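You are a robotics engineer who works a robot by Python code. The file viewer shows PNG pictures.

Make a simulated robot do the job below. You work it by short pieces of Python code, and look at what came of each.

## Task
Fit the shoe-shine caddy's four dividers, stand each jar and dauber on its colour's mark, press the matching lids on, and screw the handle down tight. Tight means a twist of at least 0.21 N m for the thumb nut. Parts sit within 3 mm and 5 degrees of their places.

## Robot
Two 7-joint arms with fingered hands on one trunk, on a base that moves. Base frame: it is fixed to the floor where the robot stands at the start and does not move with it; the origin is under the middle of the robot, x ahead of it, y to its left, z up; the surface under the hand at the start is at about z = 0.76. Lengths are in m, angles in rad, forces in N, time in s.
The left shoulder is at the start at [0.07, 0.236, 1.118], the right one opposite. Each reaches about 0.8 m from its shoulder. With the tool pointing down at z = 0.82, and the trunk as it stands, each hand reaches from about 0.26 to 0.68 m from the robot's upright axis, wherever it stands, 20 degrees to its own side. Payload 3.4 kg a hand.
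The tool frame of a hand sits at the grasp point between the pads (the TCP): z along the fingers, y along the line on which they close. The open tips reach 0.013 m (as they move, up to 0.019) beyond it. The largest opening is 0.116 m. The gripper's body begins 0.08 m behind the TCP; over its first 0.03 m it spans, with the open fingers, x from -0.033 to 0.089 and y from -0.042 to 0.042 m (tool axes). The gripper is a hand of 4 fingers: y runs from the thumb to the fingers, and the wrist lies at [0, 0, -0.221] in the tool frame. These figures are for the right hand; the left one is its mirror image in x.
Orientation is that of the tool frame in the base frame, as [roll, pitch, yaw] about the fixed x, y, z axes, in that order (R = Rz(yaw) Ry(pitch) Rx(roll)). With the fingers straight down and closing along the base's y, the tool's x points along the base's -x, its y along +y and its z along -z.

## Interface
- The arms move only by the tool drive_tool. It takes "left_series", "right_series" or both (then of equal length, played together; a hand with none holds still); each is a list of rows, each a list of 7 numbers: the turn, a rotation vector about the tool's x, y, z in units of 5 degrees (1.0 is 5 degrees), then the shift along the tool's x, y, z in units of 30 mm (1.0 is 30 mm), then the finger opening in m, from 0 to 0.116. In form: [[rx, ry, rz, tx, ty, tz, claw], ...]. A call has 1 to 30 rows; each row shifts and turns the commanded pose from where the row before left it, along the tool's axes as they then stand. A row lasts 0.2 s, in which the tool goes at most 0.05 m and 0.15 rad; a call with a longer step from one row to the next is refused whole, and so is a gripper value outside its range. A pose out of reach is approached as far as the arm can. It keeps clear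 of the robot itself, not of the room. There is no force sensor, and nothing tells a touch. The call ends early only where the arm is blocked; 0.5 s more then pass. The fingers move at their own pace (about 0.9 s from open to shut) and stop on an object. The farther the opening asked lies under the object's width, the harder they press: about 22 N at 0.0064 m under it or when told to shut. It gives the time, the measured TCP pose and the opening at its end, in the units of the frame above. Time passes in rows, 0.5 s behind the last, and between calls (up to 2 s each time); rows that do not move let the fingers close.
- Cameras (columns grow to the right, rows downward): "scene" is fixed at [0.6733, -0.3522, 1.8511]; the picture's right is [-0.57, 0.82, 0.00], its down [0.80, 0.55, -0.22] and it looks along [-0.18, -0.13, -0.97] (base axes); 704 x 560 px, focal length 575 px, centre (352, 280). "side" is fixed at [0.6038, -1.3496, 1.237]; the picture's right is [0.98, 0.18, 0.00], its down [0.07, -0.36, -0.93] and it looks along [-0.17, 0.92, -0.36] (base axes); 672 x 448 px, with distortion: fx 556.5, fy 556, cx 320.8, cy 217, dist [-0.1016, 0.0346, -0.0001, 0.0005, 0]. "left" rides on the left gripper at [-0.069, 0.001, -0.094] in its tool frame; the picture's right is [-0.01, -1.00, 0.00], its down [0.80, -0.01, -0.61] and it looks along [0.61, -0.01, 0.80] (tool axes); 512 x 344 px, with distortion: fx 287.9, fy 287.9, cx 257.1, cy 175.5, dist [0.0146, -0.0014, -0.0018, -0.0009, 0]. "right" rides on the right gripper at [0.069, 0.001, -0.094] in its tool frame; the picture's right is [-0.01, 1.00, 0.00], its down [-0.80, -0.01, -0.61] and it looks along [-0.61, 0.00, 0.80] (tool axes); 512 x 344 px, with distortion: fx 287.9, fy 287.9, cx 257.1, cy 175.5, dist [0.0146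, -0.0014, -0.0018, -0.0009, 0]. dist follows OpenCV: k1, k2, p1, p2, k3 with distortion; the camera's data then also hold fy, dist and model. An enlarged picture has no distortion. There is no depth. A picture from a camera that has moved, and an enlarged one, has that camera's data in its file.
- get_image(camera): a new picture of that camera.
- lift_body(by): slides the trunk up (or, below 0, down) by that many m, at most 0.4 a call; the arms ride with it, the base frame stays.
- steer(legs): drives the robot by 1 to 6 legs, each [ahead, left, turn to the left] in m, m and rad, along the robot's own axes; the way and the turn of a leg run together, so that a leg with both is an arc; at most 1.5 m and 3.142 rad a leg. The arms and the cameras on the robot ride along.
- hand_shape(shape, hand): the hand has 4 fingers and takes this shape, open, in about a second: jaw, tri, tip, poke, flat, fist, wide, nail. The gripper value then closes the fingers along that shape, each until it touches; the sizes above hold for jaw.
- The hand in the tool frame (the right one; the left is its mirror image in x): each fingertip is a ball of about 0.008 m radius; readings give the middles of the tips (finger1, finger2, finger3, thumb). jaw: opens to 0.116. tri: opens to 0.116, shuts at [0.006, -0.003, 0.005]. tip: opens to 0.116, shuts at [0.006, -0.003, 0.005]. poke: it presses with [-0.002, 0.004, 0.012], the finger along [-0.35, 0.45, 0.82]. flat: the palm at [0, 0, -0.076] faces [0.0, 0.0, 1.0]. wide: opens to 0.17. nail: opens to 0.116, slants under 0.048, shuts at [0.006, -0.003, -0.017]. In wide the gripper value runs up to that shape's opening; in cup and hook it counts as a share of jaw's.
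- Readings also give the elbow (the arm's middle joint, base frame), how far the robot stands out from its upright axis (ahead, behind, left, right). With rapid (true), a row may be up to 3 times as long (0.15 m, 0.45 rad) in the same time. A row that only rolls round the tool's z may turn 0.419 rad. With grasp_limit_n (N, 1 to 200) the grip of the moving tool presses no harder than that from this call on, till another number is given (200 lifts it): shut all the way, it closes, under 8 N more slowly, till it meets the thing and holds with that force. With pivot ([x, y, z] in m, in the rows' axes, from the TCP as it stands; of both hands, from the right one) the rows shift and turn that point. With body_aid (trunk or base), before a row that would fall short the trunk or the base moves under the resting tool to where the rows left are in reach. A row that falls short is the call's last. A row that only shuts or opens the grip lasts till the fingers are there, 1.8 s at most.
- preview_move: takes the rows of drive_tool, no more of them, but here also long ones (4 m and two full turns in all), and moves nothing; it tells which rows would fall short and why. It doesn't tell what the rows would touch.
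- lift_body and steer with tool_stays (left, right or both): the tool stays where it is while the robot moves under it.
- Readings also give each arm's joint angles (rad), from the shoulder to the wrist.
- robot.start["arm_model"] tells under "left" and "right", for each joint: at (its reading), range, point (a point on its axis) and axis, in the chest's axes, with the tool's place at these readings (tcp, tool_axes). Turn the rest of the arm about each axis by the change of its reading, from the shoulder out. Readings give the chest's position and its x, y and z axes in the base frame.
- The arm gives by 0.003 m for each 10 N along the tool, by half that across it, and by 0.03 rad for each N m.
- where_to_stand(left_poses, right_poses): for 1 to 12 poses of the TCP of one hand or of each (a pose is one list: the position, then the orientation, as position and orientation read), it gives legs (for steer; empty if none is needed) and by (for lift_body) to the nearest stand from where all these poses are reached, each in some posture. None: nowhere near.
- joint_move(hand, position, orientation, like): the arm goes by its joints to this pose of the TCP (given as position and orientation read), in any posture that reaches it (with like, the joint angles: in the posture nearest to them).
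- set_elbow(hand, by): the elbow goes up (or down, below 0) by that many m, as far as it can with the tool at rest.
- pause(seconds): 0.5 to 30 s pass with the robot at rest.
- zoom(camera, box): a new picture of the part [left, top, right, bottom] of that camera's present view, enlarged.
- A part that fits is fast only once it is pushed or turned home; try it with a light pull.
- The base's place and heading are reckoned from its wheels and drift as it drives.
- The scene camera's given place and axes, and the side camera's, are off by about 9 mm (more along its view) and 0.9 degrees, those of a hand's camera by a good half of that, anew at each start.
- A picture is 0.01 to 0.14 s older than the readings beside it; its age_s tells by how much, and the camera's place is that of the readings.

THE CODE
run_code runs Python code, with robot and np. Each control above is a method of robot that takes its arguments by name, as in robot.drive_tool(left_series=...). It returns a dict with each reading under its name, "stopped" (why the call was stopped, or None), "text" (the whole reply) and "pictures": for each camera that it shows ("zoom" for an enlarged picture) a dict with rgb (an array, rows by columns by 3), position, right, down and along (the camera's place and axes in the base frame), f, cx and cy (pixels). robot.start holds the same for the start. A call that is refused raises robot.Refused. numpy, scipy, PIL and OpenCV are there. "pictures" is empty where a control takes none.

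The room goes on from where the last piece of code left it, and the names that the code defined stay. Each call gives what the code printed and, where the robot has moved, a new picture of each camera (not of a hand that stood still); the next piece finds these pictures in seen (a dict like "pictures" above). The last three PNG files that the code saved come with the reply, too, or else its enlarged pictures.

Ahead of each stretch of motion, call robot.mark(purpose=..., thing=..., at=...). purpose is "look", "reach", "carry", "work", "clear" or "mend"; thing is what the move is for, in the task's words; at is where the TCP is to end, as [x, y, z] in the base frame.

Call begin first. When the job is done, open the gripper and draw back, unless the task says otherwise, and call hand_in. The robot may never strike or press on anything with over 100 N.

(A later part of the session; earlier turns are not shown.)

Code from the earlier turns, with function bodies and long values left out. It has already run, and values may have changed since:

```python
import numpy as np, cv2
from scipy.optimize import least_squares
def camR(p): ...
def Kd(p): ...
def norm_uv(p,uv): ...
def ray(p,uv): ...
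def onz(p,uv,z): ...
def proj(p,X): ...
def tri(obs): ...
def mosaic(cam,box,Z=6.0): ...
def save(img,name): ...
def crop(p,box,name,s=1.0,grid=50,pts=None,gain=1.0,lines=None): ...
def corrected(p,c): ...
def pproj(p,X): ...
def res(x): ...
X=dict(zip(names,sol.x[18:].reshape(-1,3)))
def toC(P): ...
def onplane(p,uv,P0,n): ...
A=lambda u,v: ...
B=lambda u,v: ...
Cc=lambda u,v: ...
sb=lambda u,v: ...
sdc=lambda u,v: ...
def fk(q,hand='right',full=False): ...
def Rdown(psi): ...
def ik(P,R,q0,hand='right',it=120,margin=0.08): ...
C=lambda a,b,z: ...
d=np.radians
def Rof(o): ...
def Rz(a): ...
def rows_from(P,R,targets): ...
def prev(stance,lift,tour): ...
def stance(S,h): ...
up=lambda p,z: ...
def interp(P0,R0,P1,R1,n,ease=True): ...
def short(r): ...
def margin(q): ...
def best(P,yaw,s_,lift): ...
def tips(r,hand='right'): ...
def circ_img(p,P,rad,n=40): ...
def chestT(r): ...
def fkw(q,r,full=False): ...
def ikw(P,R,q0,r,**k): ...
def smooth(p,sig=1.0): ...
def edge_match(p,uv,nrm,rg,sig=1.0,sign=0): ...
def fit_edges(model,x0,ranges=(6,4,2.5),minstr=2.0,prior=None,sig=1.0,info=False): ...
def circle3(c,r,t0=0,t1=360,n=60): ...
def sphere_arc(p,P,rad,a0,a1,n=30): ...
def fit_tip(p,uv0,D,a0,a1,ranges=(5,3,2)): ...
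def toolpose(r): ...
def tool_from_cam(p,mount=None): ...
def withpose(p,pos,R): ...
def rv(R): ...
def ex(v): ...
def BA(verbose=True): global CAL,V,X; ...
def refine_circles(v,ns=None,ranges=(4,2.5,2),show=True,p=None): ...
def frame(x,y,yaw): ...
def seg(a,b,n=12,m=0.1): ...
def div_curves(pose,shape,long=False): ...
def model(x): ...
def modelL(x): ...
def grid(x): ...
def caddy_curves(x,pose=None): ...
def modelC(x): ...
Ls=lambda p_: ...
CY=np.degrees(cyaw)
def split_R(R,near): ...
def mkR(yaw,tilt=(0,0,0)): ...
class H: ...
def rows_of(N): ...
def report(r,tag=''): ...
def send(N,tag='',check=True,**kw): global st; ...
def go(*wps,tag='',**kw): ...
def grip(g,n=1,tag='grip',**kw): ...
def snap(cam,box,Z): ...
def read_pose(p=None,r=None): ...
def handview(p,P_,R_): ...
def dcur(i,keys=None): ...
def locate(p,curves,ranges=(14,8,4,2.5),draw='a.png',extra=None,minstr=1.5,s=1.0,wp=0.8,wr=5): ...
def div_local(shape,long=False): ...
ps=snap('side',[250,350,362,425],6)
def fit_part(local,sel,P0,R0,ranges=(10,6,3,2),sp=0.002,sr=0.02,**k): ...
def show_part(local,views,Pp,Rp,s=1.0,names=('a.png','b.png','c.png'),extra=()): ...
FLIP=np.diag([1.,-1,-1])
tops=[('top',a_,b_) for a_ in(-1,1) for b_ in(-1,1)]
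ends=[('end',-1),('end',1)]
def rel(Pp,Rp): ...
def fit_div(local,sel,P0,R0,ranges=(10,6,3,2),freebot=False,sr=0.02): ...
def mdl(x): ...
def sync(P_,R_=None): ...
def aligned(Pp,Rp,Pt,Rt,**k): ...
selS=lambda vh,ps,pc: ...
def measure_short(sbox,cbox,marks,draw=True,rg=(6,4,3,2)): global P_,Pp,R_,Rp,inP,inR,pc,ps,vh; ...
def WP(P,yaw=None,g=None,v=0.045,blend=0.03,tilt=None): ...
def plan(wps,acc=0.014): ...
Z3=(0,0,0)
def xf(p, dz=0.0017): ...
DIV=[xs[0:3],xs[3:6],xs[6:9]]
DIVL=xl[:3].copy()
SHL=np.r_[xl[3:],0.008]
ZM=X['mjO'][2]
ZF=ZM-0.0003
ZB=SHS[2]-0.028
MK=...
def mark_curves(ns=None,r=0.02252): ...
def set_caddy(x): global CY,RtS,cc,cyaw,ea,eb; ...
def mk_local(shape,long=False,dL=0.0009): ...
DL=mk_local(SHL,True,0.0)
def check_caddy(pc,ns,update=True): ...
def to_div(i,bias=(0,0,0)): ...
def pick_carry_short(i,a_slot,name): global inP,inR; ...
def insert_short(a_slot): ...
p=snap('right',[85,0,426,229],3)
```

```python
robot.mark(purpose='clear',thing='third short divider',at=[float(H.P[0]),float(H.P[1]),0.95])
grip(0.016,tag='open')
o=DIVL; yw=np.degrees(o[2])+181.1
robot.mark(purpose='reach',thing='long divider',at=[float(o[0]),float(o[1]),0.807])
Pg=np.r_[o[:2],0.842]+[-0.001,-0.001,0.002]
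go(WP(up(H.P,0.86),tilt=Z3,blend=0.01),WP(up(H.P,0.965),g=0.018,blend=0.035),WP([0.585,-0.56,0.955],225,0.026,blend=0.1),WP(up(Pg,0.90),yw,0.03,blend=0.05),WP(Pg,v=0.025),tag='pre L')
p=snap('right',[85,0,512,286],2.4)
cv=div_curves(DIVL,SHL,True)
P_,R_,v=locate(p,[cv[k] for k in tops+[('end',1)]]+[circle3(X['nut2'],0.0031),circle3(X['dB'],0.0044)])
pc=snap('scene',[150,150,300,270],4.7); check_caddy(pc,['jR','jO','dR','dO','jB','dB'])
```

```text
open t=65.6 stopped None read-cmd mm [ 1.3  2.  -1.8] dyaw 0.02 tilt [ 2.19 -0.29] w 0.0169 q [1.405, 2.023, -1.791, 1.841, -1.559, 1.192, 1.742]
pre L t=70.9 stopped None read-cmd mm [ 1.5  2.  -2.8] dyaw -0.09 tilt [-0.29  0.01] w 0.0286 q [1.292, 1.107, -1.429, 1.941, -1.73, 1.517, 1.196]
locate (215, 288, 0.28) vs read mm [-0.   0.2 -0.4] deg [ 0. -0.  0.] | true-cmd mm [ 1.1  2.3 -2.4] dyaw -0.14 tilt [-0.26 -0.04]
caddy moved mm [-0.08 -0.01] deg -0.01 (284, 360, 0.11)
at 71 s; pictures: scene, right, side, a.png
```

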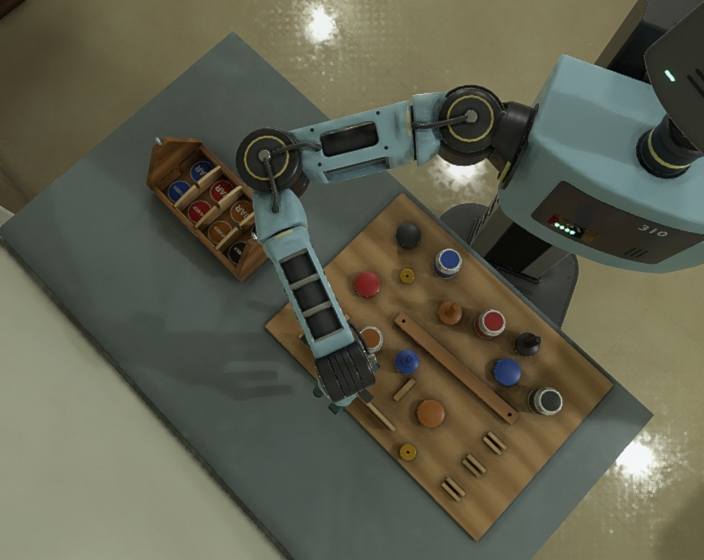

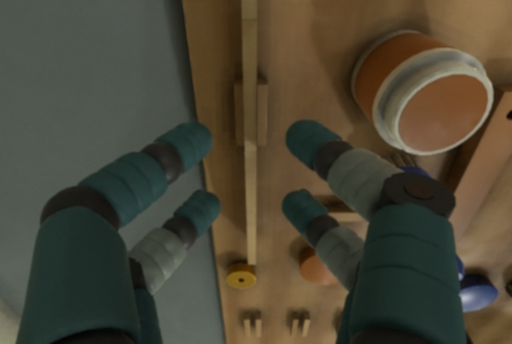

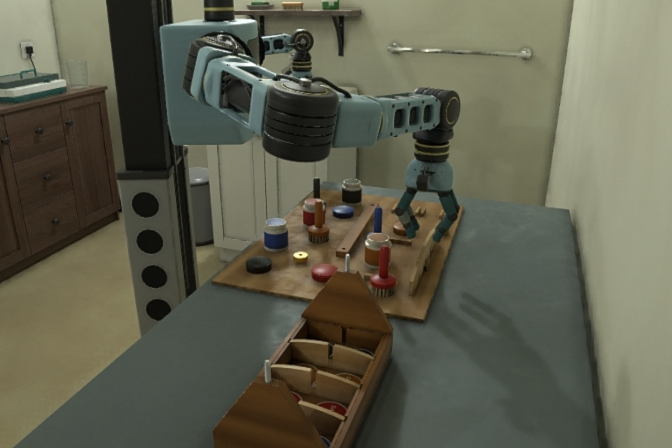

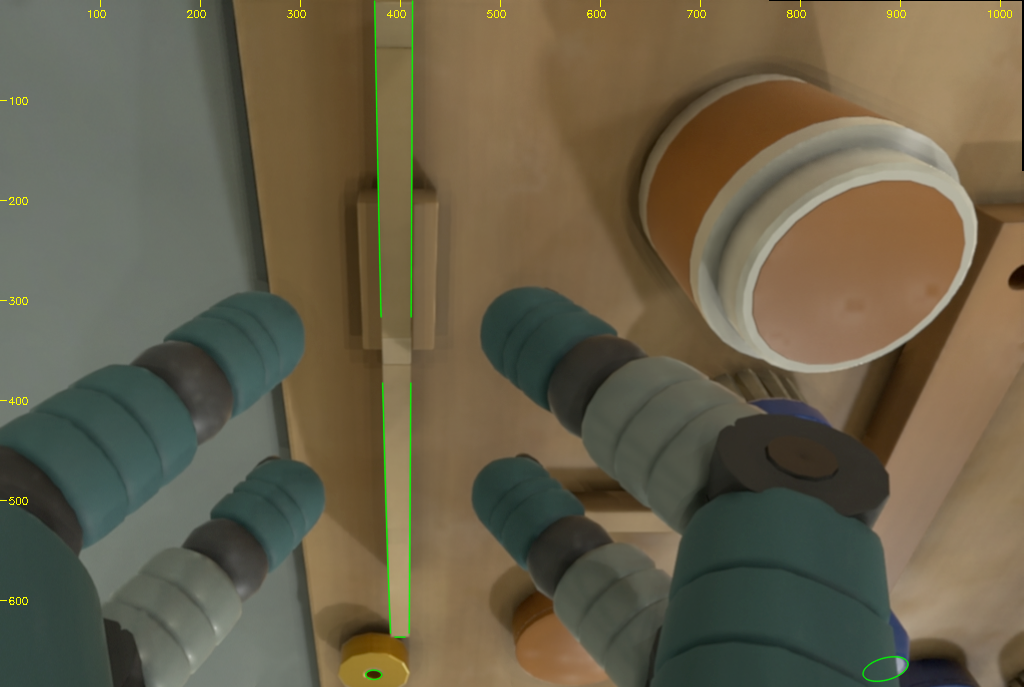

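```python
sync(P_)
go(WP([o[0],o[1],0.807],None,0.024,v=0.015),tag='down'); r=grip(0.0,tag='close'); print(r['right_fingertips'])
tgt=C(0,0,0.953)+[0,0.001,-0.001]
robot.mark(purpose='carry',thing='long divider',at=[float(tgt[0]),float(tgt[1]),0.81])
go(WP(up(H.P,0.83),v=0.015,blend=0.004),WP(up(H.P,0.968),blend=0.08),WP(up(tgt,0.968),CY+181.1,blend=0.012),WP(tgt,v=0.02),tag='carry L')
ph=snap('right',[85,0,426,344],2); ps=snap('side',[235,235,400,385],4); pc=snap('scene',[125,115,300,275],4)
P_,R_,vh=locate(ph,mark_curves(['jO','dO','jK','dK','jR','dR']),ranges=(12,8,4,2.5),draw=None)
inP=np.array([0,0,0.807-ZB]); inR=ex([0,0,d(1.1)])@FLIP
show_part(DL,[vh,ps,pc],P_+R_@inP,R_@inR,s=1.3,extra=mark_curves())
```

```text
down t=72.1 stopped None read-cmd mm [-0.4 -1.3 -0.9] dyaw -0.09 tilt [-0.29  0.01] w 0.0219 q [1.229, 1.093, -1.461, 1.908, -1.785, 1.443, 1.187]
close t=73.7 stopped None read-cmd mm [-0.4 -1.5 -0.9] dyaw -0.09 tilt [-0.29  0.01] w 0.0008 q [1.229, 1.094, -1.461, 1.909, -1.787, 1.443, 1.187]
[[0.0196, 0.0101, 0.0041], [-0.0189, 0.0091, 0.0033], [-0.0194, -0.0074, 0.0036], [0.0185, -0.0057, 0.004]]
carry L t=78.5 stopped None read-cmd mm [-0.6 -0.5  2.1] dyaw 0.25 tilt [-0.18 -0.06] w 0.001 q [1.491, 2.096, -1.365, 1.721, -1.513, 1.698, -0.002]
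locate (222, 360, 0.62) vs read mm [ 0.2  1.7 -8.5] deg [ 0.  0. -0.] | true-cmd mm [-0.4  0.5 -5.8] dyaw 0.18 tilt [-0.16 -0.12]
at 78 s; pictures: scene, right, side, a.png, b.png, c.png
```

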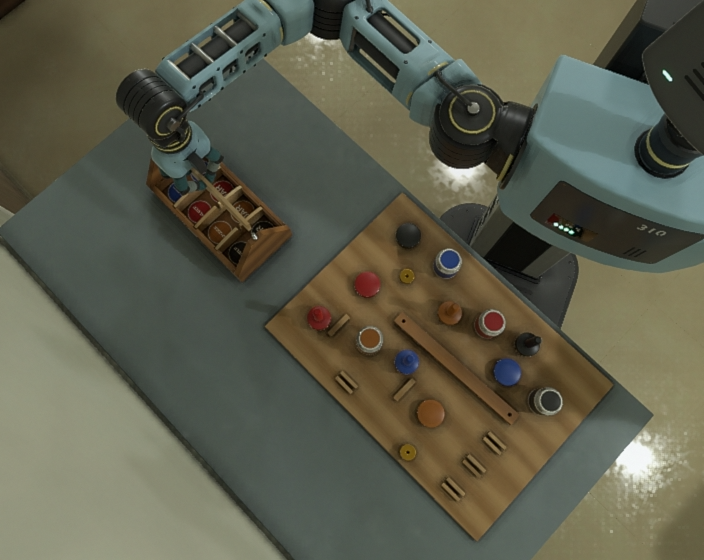

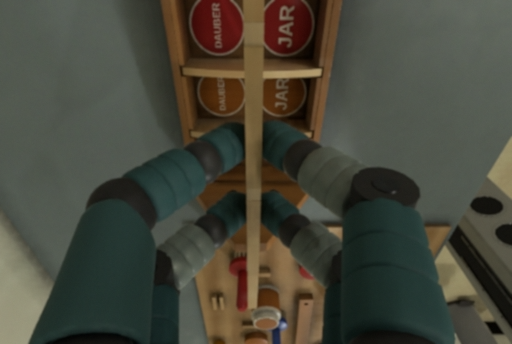

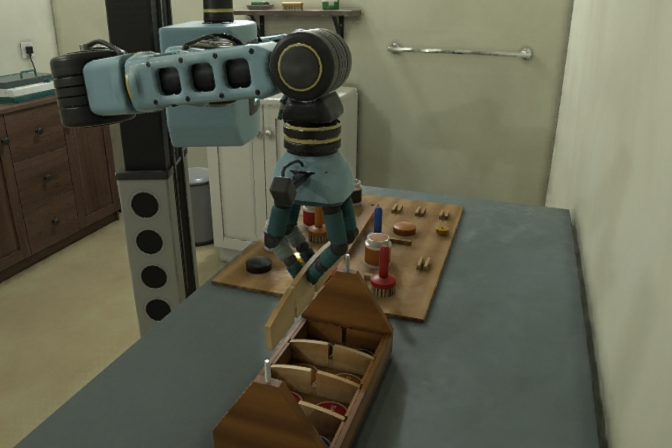

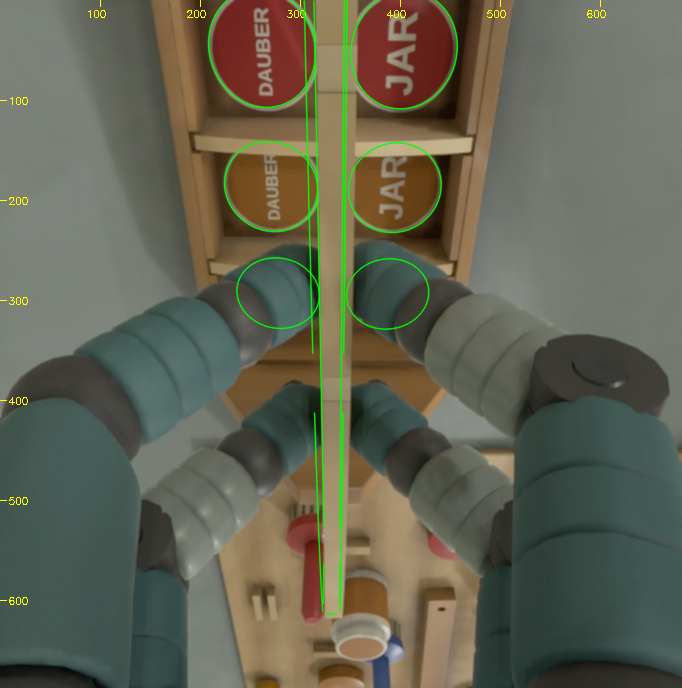

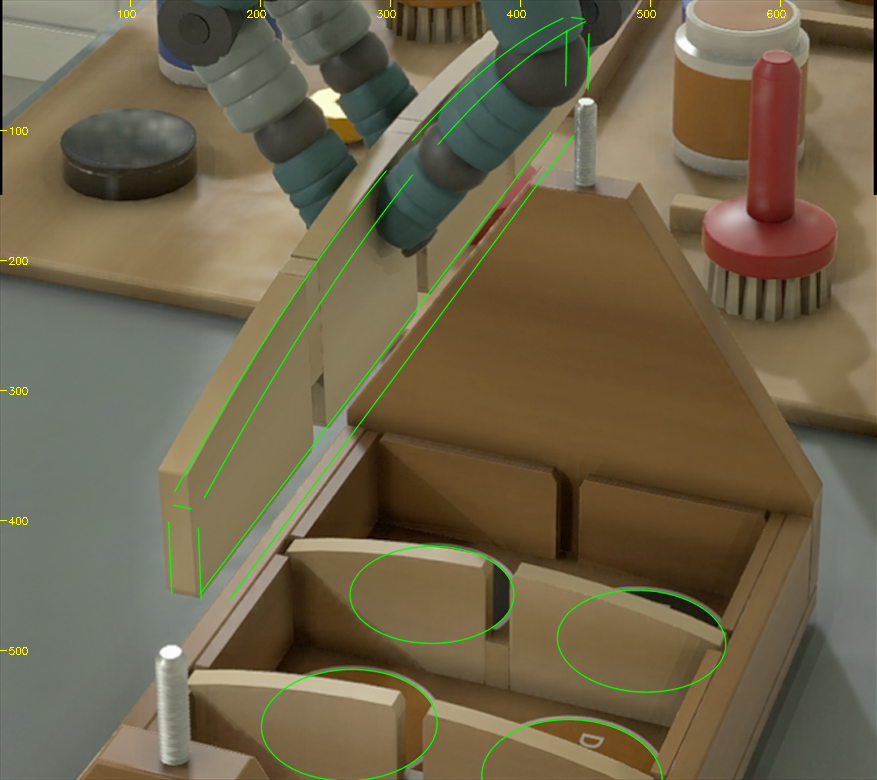

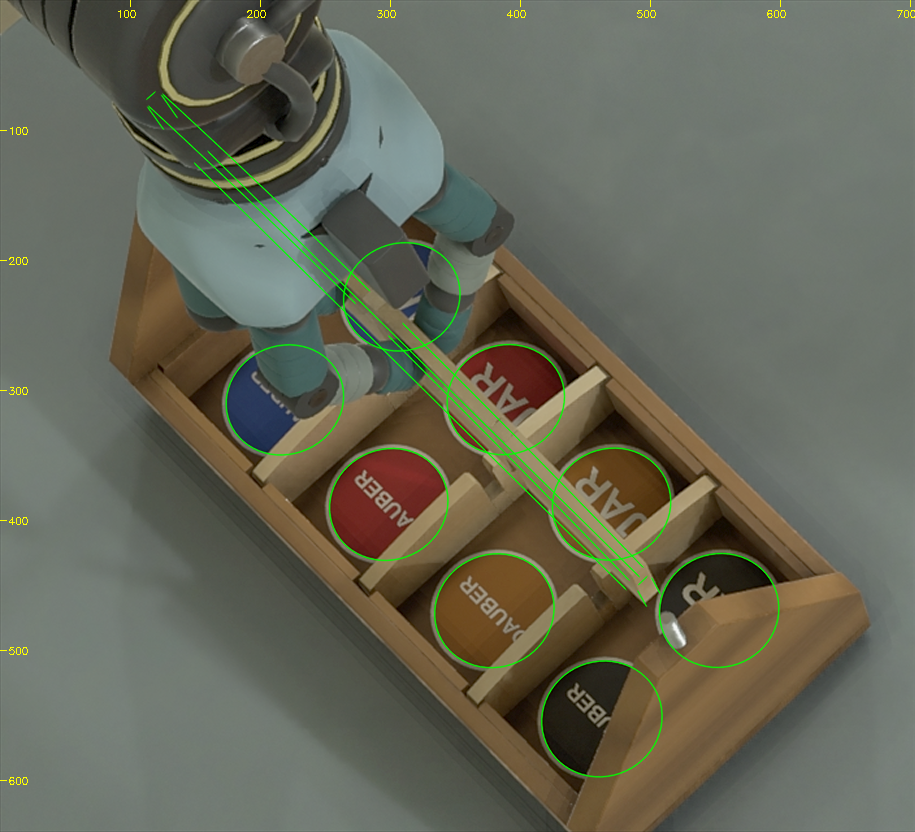

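```python
def mark_curves(ns=None):
    out=[]
    for n,(a_,b_) in MK.items():
        if ns is None or n in ns: out+= [(circle3(C(a_,b_,ZM),0.02252,n=60),-1),(circle3(C(a_,b_,ZM),0.02400,n=60),1)]
    return out
def locate(p,curves,ranges=(8,5,3,2),draw='a.png',minstr=1.5,s=1.0,wp=0.8,wr=5):
    P0,R0=read_pose(p); curves=[c if isinstance(c,tuple) else (c,0) for c in curves]
    x=np.zeros(6)
    for rg in ranges:
        data=[]; v=handview(p,P0+x[:3],ex(x[3:6])@R0)
        for c,sg in curves:
            uv=pproj(v,c); t=np.gradient(uv,axis=0); t/=np.linalg.norm(t,axis=1)[:,None]+1e-12; n=np.c_[t[:,1],-t[:,0]]
            off,g=edge_match(v,uv,n,rg,sign=sg); data.append((uv+off[:,None]*n,n,(g>minstr)*np.minimum(1,g/(3*minstr))))
        allc=np.vstack([c for c,_ in curves]); Q,Nn,Wt=[np.concatenate([q[i] for q in data]) for i in range(3)]
        def rs(x):
            r=((pproj(handview(p,P0+x[:3],ex(x[3:6])@R0),allc)-Q)*Nn).sum(1)*Wt
            k=max(0.8,rg/4); r=np.sign(r)*k*np.sqrt(np.log1p((r/k)**2))
            return np.r_[r,x[:3]/0.001*wp,x[3:]/0.0015*wr]
        s_=least_squares(rs,x,x_scale=0.001); x=s_.x
    rr=s_.fun[:len(Wt)][Wt>0.3]; stt=(len(rr),len(Wt),round(float(np.median(np.abs(rr))),2))
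    P_,R_=P0+x[:3],ex(x[3:])@R0; y,t=split_R(R_,H.yaw)
    print('locate',stt,'vs read mm',np.round(x[:3]*1000,1),'| true-cmd mm',np.round((P_-H.P)*1000,1),'dyaw %.2f'%(y-H.yaw),'tilt',np.round(np.degrees(t[:2]),2))
    v=handview(p,P_,R_)
    if draw: crop(v,[0,0,p['rgb'].shape[1],p['rgb'].shape[0]],draw,s=s,gain=1.3,grid=100,lines=[pproj(v,c) for c,_ in curves])
    return P_,R_,v
P_,R_,vh=locate(ph,mark_curves(['jO','dO','jR','dR']),draw=None)
# local x -> -a , local y -> +b
inP=np.array([0.001,0.001,0.807-ZB]); inR=ex([d(1),0,d(1.1)])@FLIP
selL=lambda vh,ps,pc:[(vh,tops+[('end',-1)]),(ps,[('top',1,1),('top',-1,1),('bot',1),('vert',1,1),('vert',1,-1),('end',1)]),(pc,[('top',1,-1),('top',-1,-1),('end',-1),('bot',1),('vert',-1,-1),('vert',-1,1)])]
Pp,Rp,stt,x=fit_div(DL,selL(vh,ps,pc),P_+R_@inP,R_@inR,ranges=(8,5,3,2)); print(stt,x); rel(Pp,Rp)
inP,inR=R_.T@(Pp-P_),R_.T@Rp; print('in tool',inP,np.degrees(rv(inR@FLIP)))
show_part(DL,[vh,ps],Pp,Rp,s=1.8)
crop(pc,[330,330,560,520],'c.png',s=5,gain=1.5,lines=[pproj(pc,Pp+c@Rp.T) for c in DL.values()])
```

```text
locate (335, 480, 0.47) vs read mm [-0.3 -0.1 -1.2] | true-cmd mm [-0.9 -1.2  1.4] dyaw 0.18 tilt [-0.16 -0.12]
(408, 452, 0.23) [ 0.0011  0.0024  0.0004  0.0013 -0.0101 -0.003   0.    ]
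part bottom centre (a,b,z) [ 0.0011 -0.0011  0.9153] yaw vs caddy 0.01 x-slope -0.05 lean 1.71
in tool [-0.0016  0.0003  0.0381] [ 1.5598 -0.1671  1.2726]
at 78 s; pictures: a.png, b.png, c.png
```

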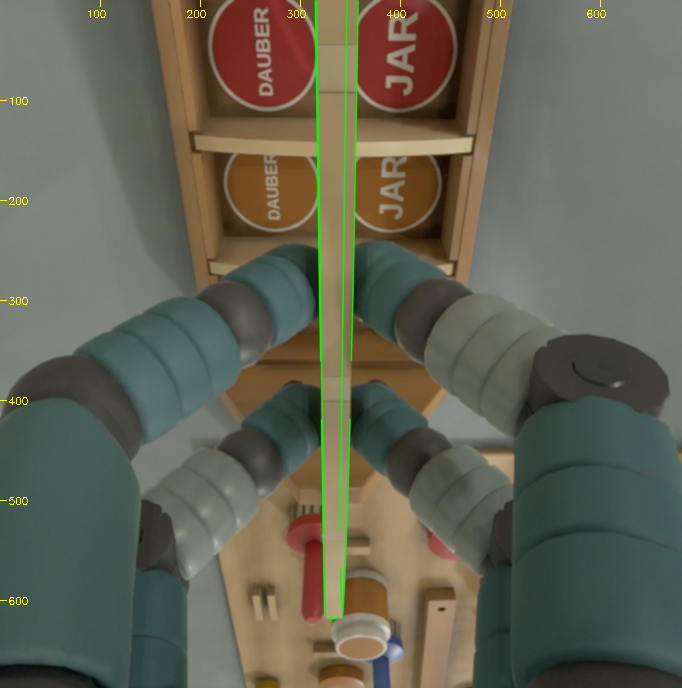

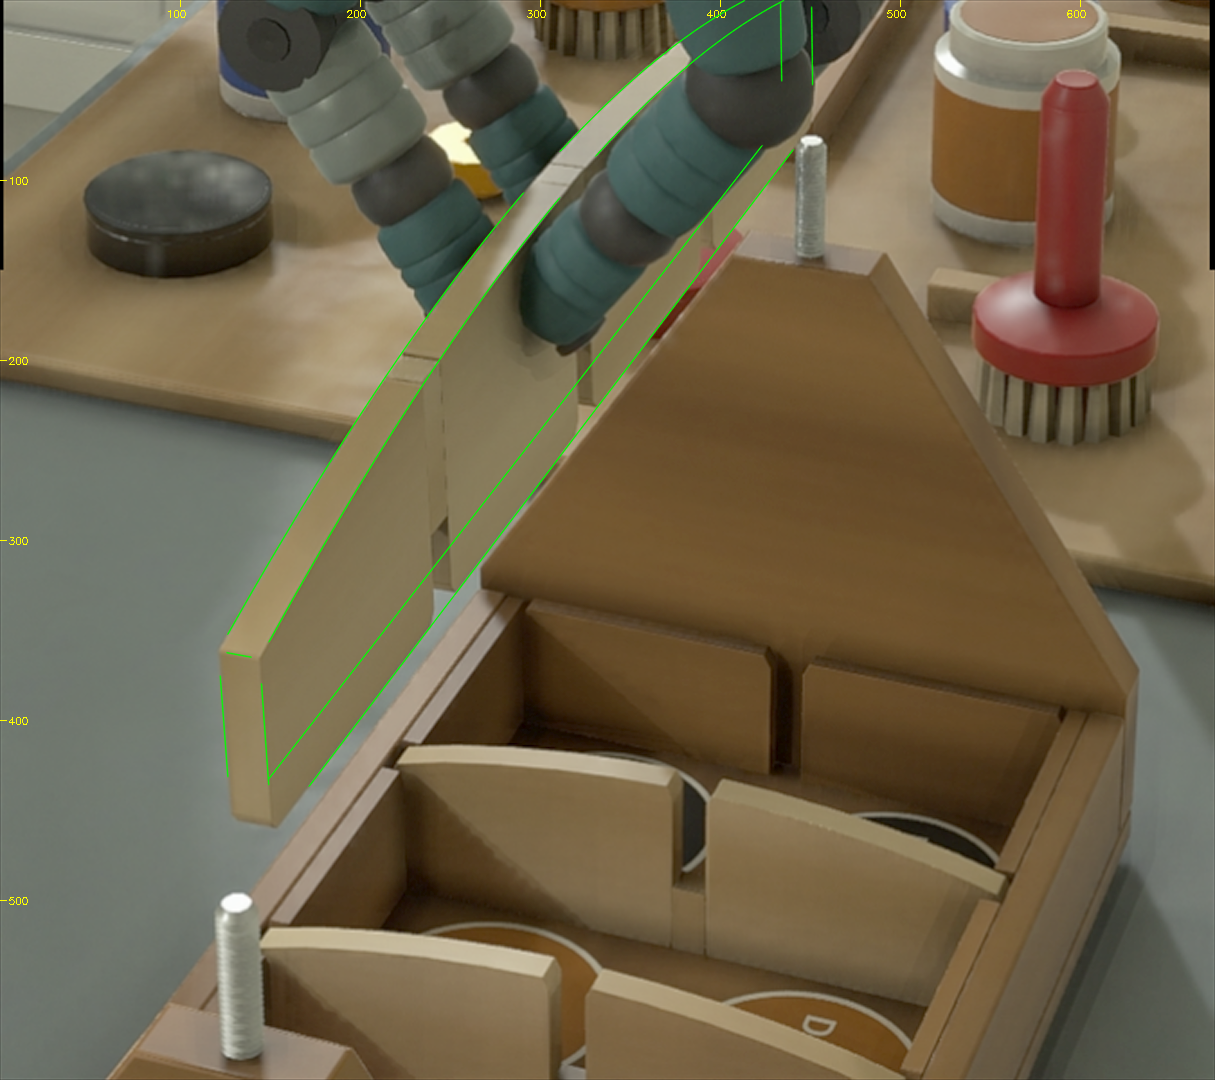

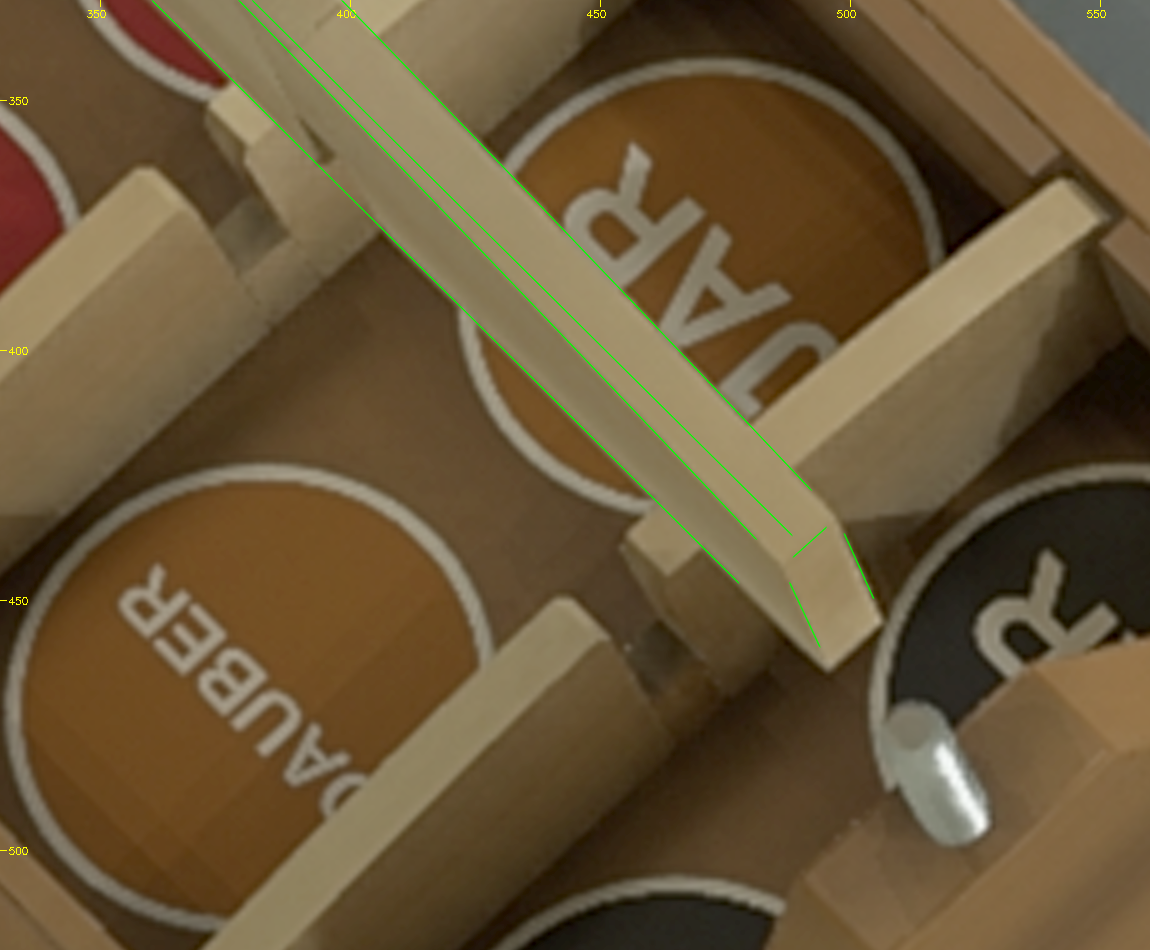

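```python
sync(P_); RtL=Rz(d(CY+180))
go(aligned(Pp,Rp,C(0,0,0.911),RtL,v=0.006,blend=0.002),aligned(Pp,Rp,C(0,0,0.888),RtL,v=0.012),tag='L to gable top')
def measure_long(sbox,cbox,marks,rg=(6,4,3,2),sel=None):
    global P_,R_,Pp,Rp,inP,inR,vh,ps,pc
    ph=snap('right',[85,0,426,344],2); ps=snap('side',sbox,4); pc=snap('scene',cbox,6)
    P_,R_,vh=locate(ph,mark_curves(marks),draw=None)
    Pp,Rp,stt,x=fit_div(DL,(sel or selL)(vh,ps,pc),P_+R_@inP,R_@inR,ranges=rg); print(stt,x); rel(Pp,Rp)
    inP,inR=R_.T@(Pp-P_),R_.T@Rp; print('in tool',inP,np.degrees(rv(inR@FLIP)))
    show_part(DL,[vh,ps,pc],Pp,Rp,s=1.7)
measure_long([235,255,400,400],[175,170,292,263],['jO','dO','jR','dR'])
```

```text
L to gable top t=79.7 stopped None read-cmd mm [0.2 0.6 0.1] dyaw -0.03 tilt [0.09 1.64] w 0.001 q [1.529, 2.075, -1.478, 1.703, -1.546, 1.653, -0.002]
locate (313, 480, 0.42) vs read mm [-0.5  0.5 -0.3] | true-cmd mm [-0.3  0.5  0. ] dyaw -0.02 tilt [0.1 1.6]
(391, 452, 0.29) [-0.0002 -0.0002  0.0001  0.0029  0.003   0.0022 -0.    ]
part bottom centre (a,b,z) [ 0.0002 -0.0005  0.8881] yaw vs caddy -0.07 x-slope -0.13 lean -0.23
in tool [-0.0013  0.0005  0.038 ] [ 1.365  -0.3016  1.143 ]
at 80 s; pictures: scene, right, side, a.png, b.png, c.png
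```

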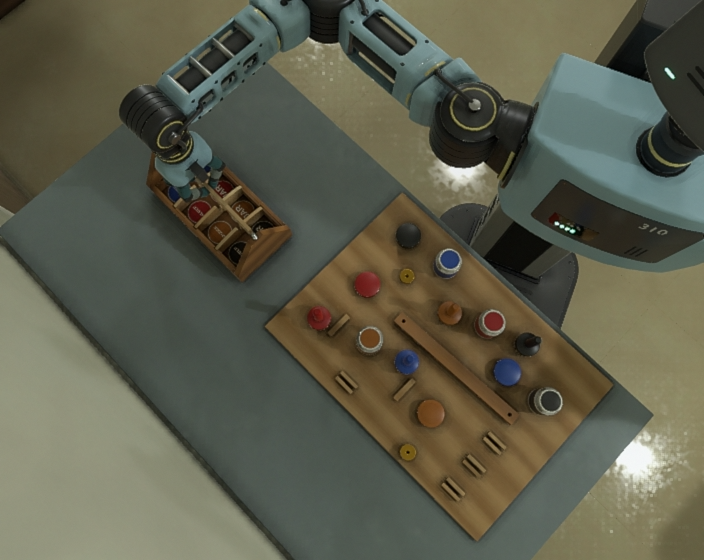

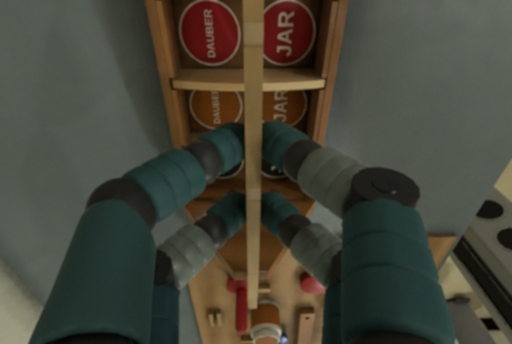

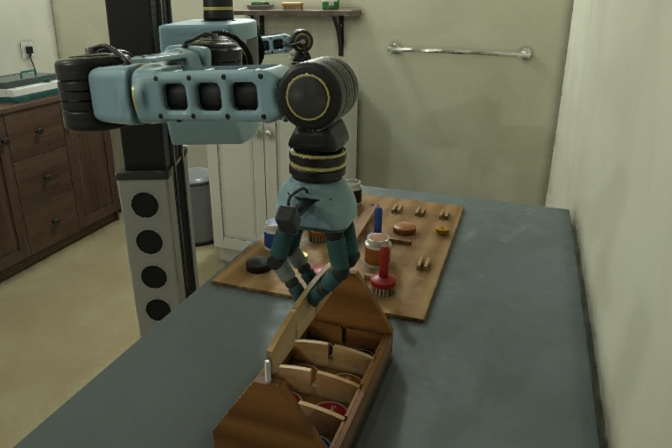

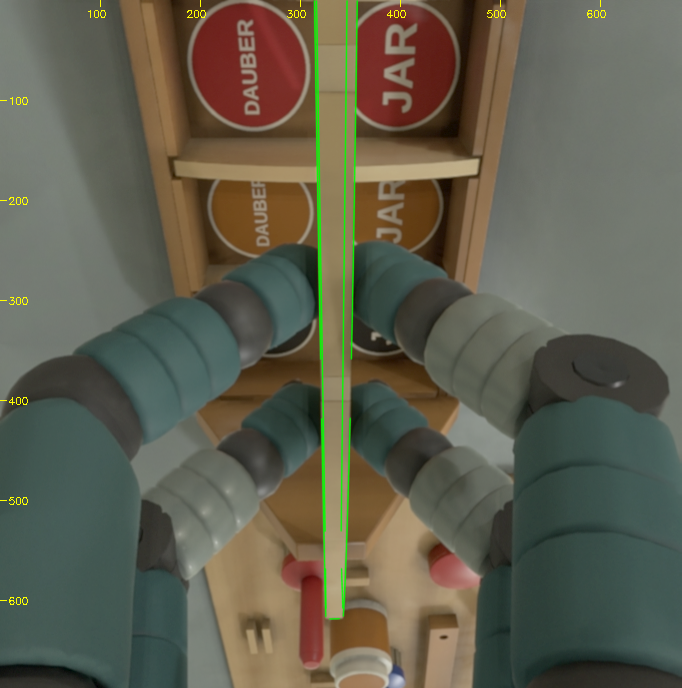

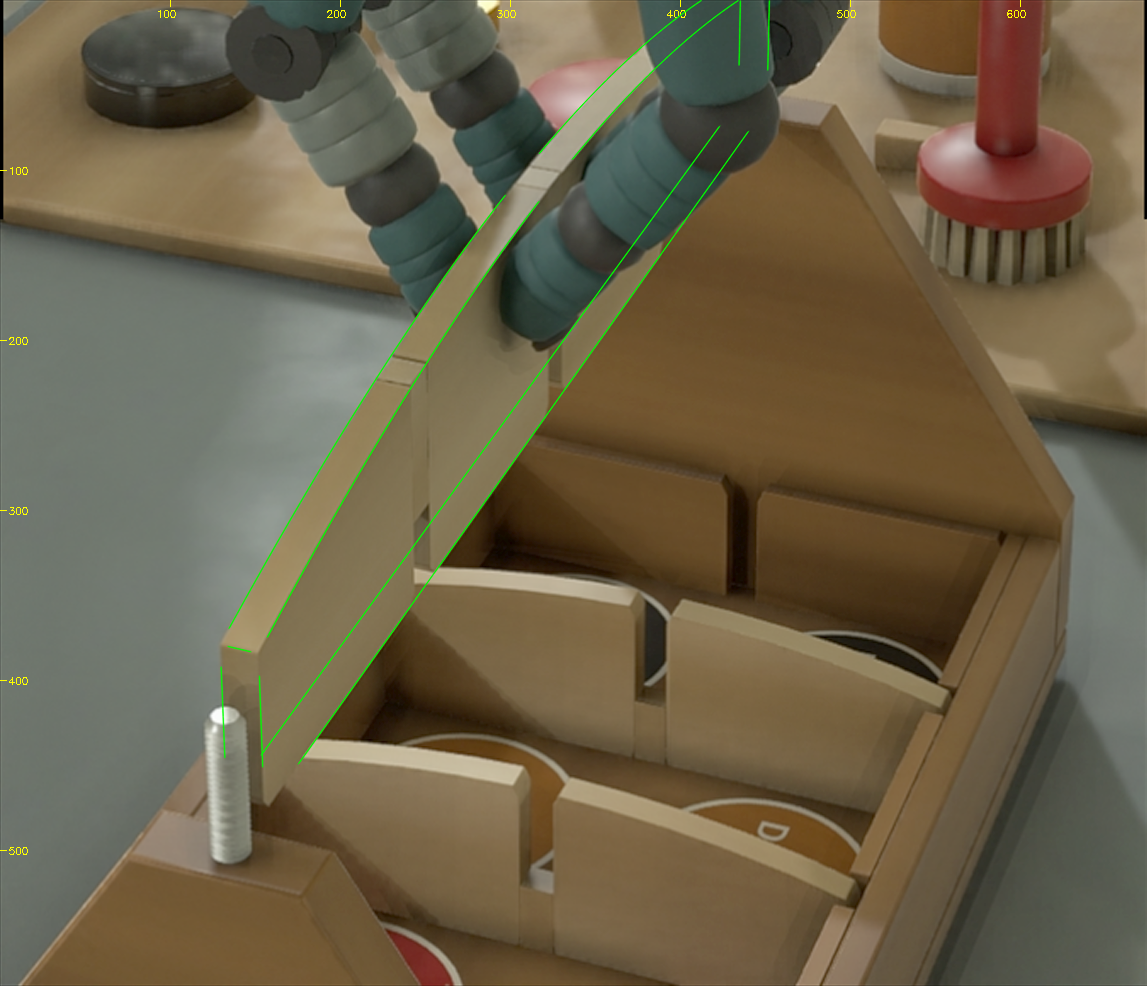

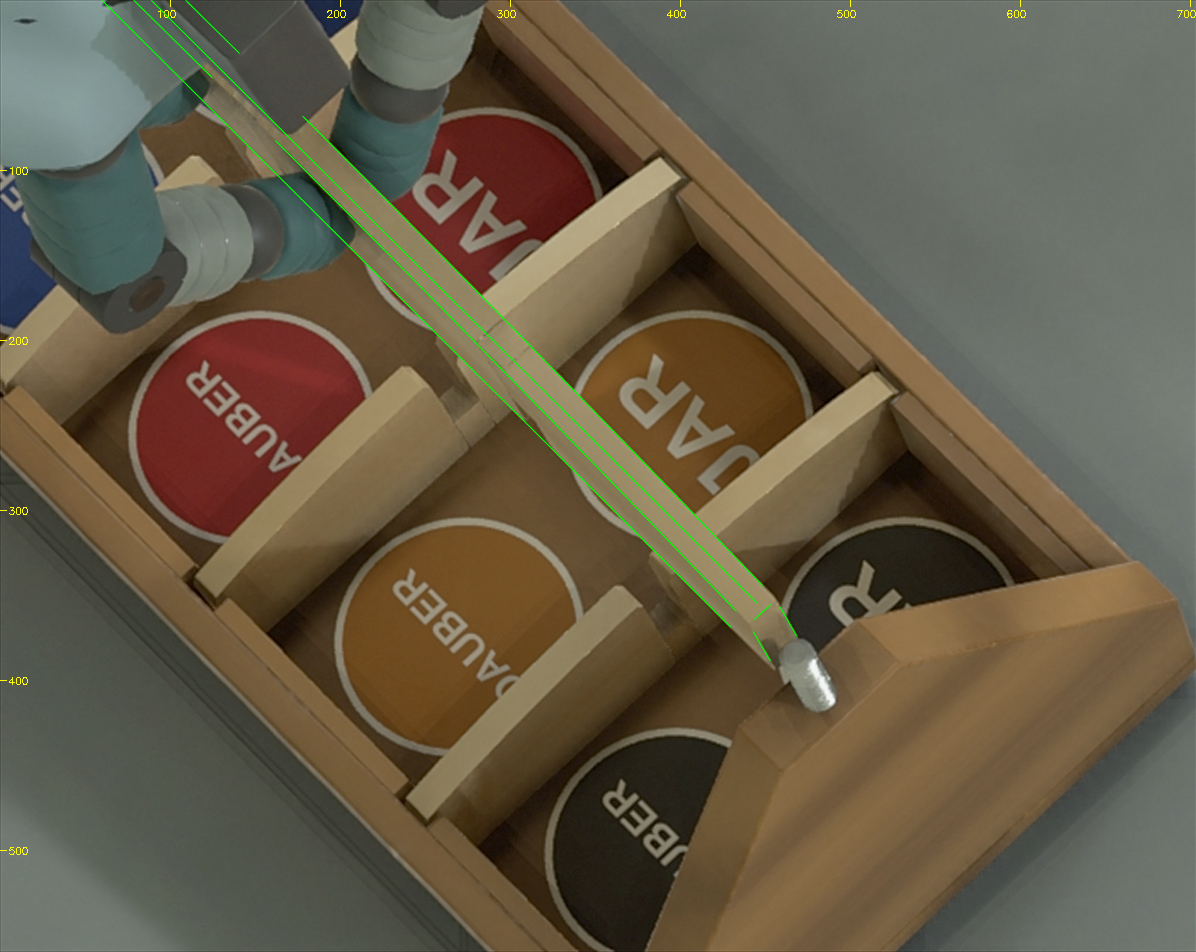

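```python
sync(P_)
go(aligned(Pp,Rp,C(0,0,0.872),RtL,v=0.007),tag='L enter')
selL2=lambda vh,ps,pc:[(vh,tops+[('end',-1)]),(ps,[('top',1,1),('top',-1,1),('bot',1)]),(pc,[('top',1,-1),('top',-1,-1),('bot',1)])]
measure_long([235,260,400,405],[175,170,292,263],['jO','dO','jR','dR'],sel=selL2)
if abs(Pp[2]-0.872)<0.0015 and abs(Rp[2,0])<0.01:
    sync(P_); go(aligned(Pp,Rp,C(0,0,0.811),RtL,v=0.012),tag='L down')
    measure_long([245,295,410,440],[175,170,292,263],['jO','dO','jR','dR'],sel=selL2)
```

```text
L enter t=80.6 stopped None read-cmd mm [ 1.7 -0.3  0.5] dyaw -0.10 tilt [0.09 1.64] w 0.001 q [1.518, 2.075, -1.518, 1.703, -1.548, 1.602, -0.002]
locate (319, 480, 0.39) vs read mm [-1.  -0.5 -0.1] | true-cmd mm [ 0.3 -0.2  0.9] dyaw -0.09 tilt [0.13 1.57]
(332, 388, 0.25) [-0.     -0.0004 -0.0001  0.0007 -0.0014 -0.0003  0.    ]
part bottom centre (a,b,z) [-0.0004  0.0003  0.8728] yaw vs caddy -0.09 x-slope -0.21 lean -0.14
in tool [-0.0009  0.0004  0.0381] [ 1.4376 -0.353   1.1582]
L down t=82.3 stopped None read-cmd mm [ 0.6 -0.3  0.5] dyaw -0.13 tilt [-0.24  1.41] w 0.001 q [1.484, 2.056, -1.676, 1.698, -1.56, 1.408, 0.007]
locate (311, 480, 0.34) vs read mm [-0.2  0.5 -0.6] | true-cmd mm [ 0.8  0.2 -0.3] dyaw -0.12 tilt [-0.18  1.37]
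(286, 388, 0.2) [-0.0008 -0.0039 -0.0002  0.0106  0.0015 -0.0017  0.    ]
part bottom centre (a,b,z) [-0.0037  0.0008  0.8106] yaw vs caddy -0.13 x-slope -0.53 lean -0.07
in tool [0.0031 0.0005 0.0383] [ 1.253  -0.9406  1.2498]
at 82 s; pictures: scene, right, side, a.png, b.png, c.png
```

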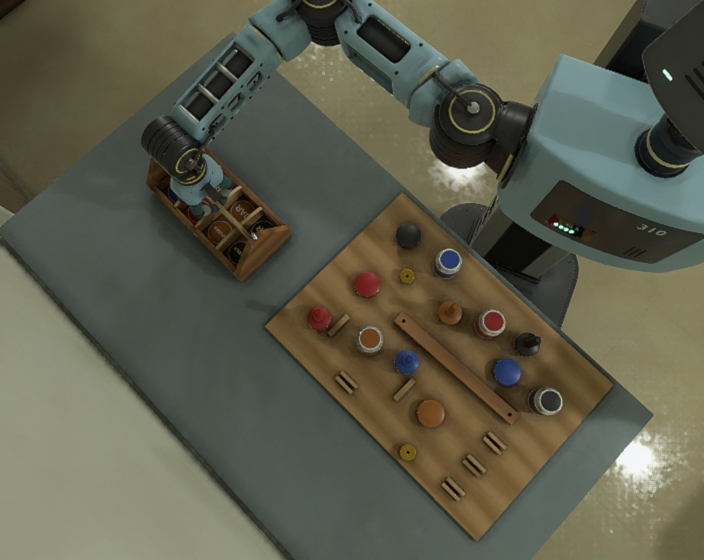

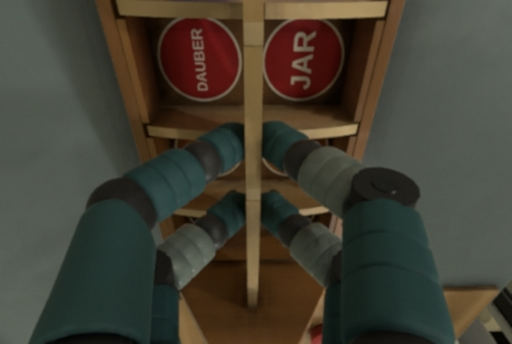

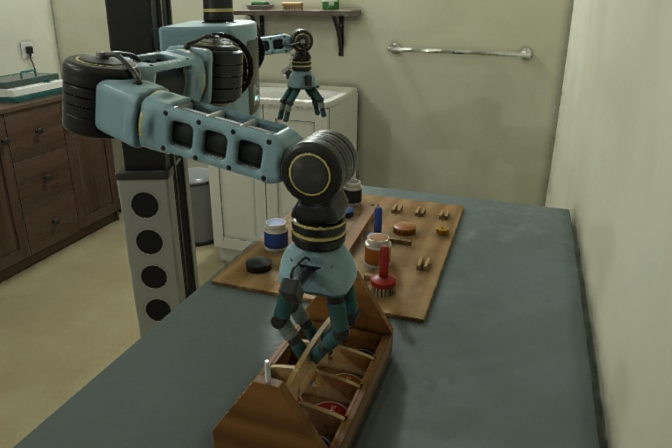

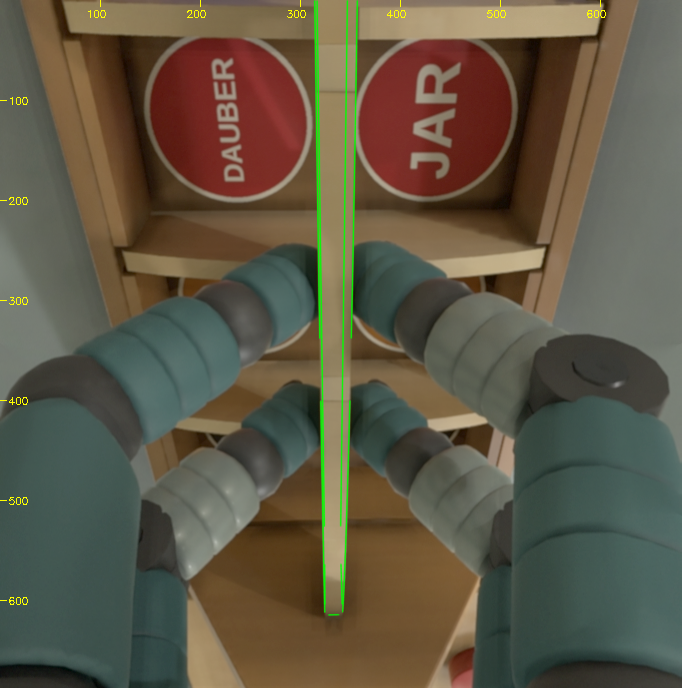

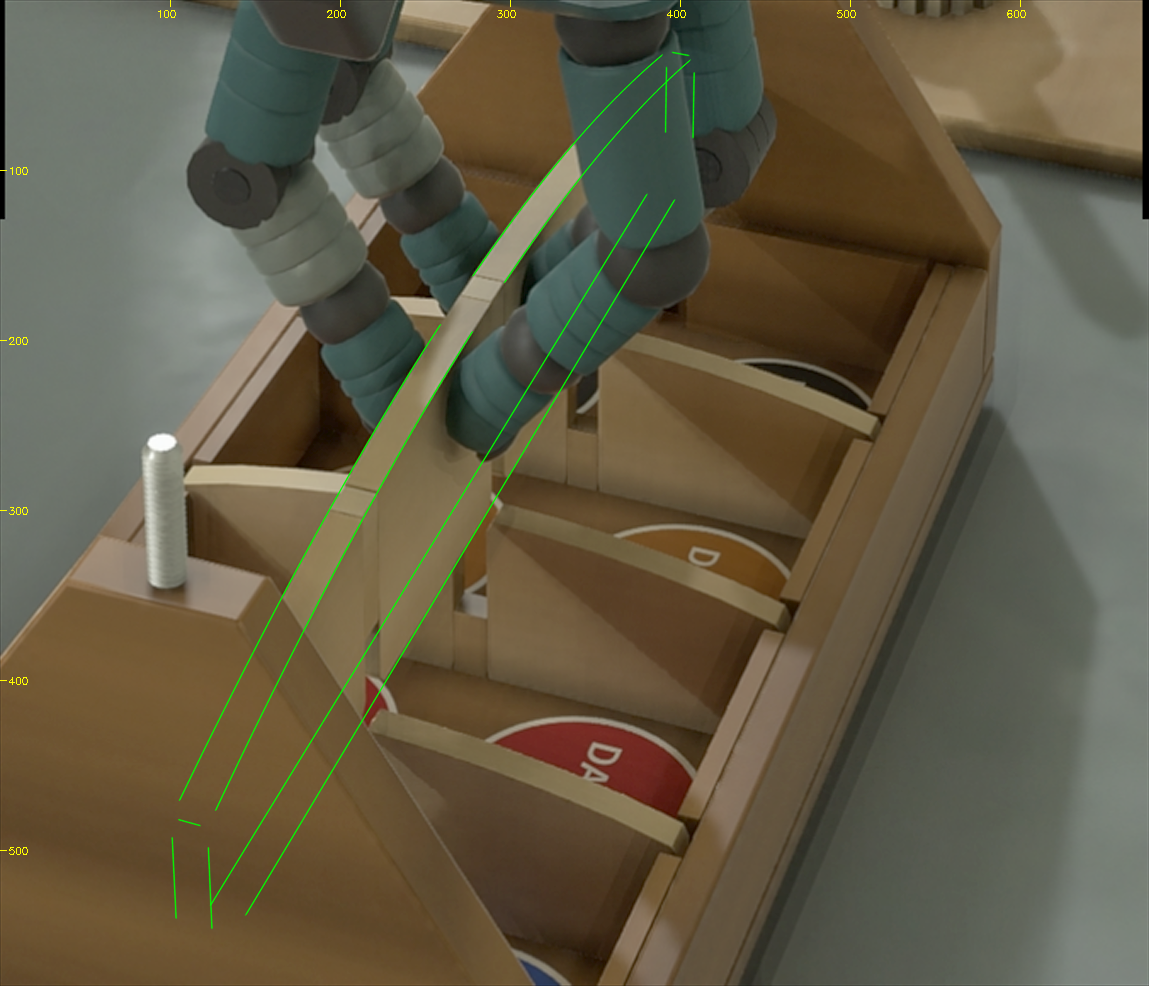

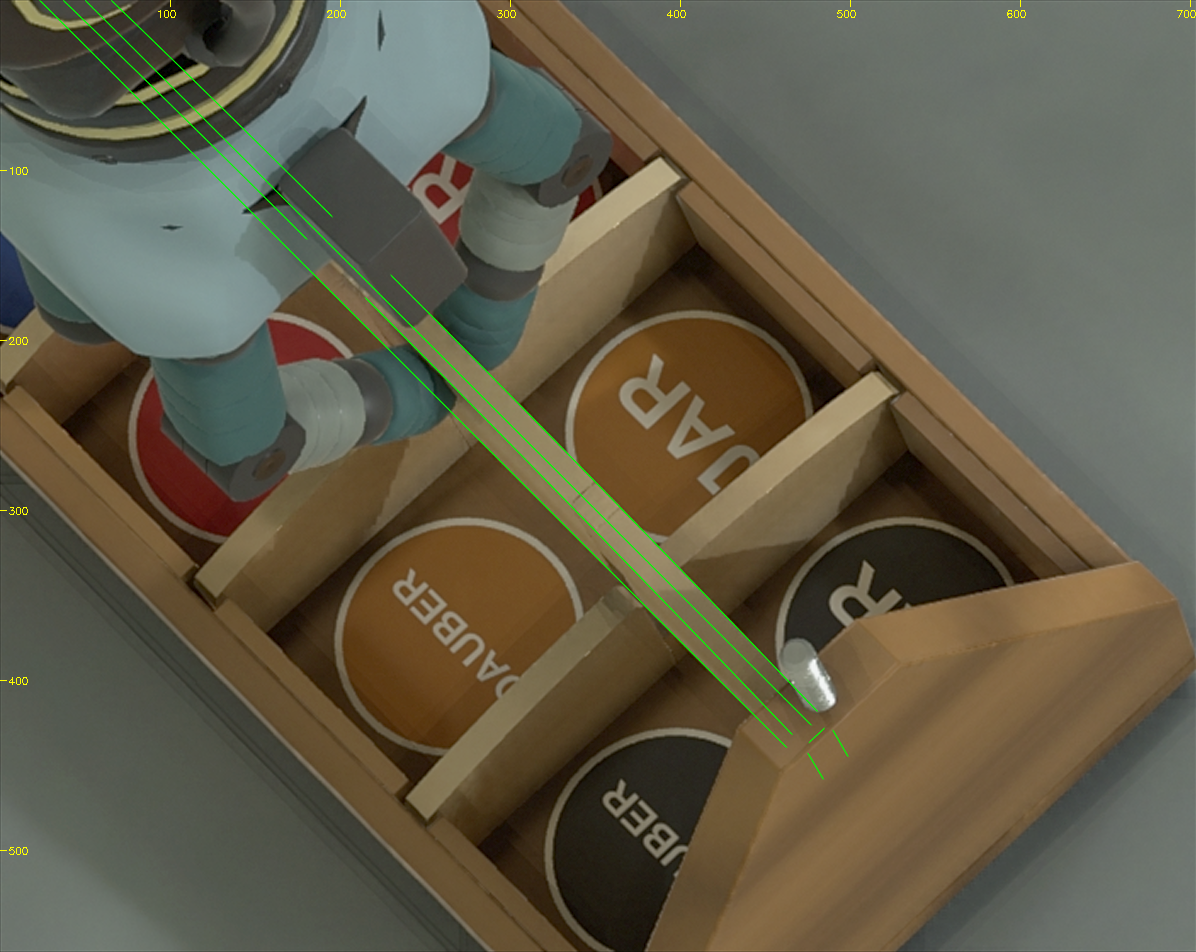

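```python
inP=np.array([-0.0011,0.0005,0.0381]); inR=ex(d(np.array([1.35,-0.33,1.2])))@FLIP
Pp,Rp=P_+R_@inP,R_@inR; rel(Pp,Rp); sync(P_)
w=[aligned(Pp,Rp,C(0,-0.0001,z),RtL,v=vv,blend=0.001) for z,vv in[(0.8085,0.003),(0.792,0.005),(ZF-0.003,0.005)]]
r=go(w[0],w[1],tag='L in slots')
ph=snap('right',[85,0,426,229],1.5); P_,R_,vh=locate(ph,mark_curves(['jR','dR']),draw=None)
if abs(P_[2]-H.P[2])<0.0015:
    go(w[2],tag='L home')
ph=snap('right',[85,0,426,344],2); ps=snap('side',[245,295,410,440],4); pc=snap('scene',[175,170,292,263],6)
P_,R_,vh=locate(ph,mark_curves(['jR','dR']),draw=None); Pp,Rp=P_+R_@inP,R_@inR; rel(Pp,Rp)
show_part({k:DL[k] for k in tops+ends},[vh,ps,pc],Pp,Rp,s=1.7)
```

```text
part bottom centre (a,b,z) [0.0005 0.0007 0.8108] yaw vs caddy -0.07 x-slope 0.08 lean 0.03
L in slots t=83.6 stopped None read-cmd mm [-0.8 -0.6 -0.8] dyaw -0.20 tilt [-0.24  1.41] w 0.0014 q [1.47, 2.046, -1.728, 1.682, -1.56, 1.344, 0.003]
locate (209, 240, 0.35) vs read mm [ 0.1 -0.1  0.5] | true-cmd mm [-0.5 -0.7 -0.2] dyaw -0.21 tilt [-0.17  1.41]
L home t=85.0 stopped None read-cmd mm [-0.1 -0.6  3.1] dyaw -0.20 tilt [-0.37  1.31] w 0.0015 q [1.452, 2.021, -1.785, 1.663, -1.557, 1.271, 0.007]
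locate (201, 240, 0.27) vs read mm [-0.2  0.4 -0.3] | true-cmd mm [-0.6  0.   2.7] dyaw -0.23 tilt [-0.31  1.29]
part bottom centre (a,b,z) [-0.0002 -0.0006  0.7706] yaw vs caddy -0.1 x-slope 0.19 lean 0.13
at 85 s; pictures: scene, right, side, a.png, b.png, c.png
```

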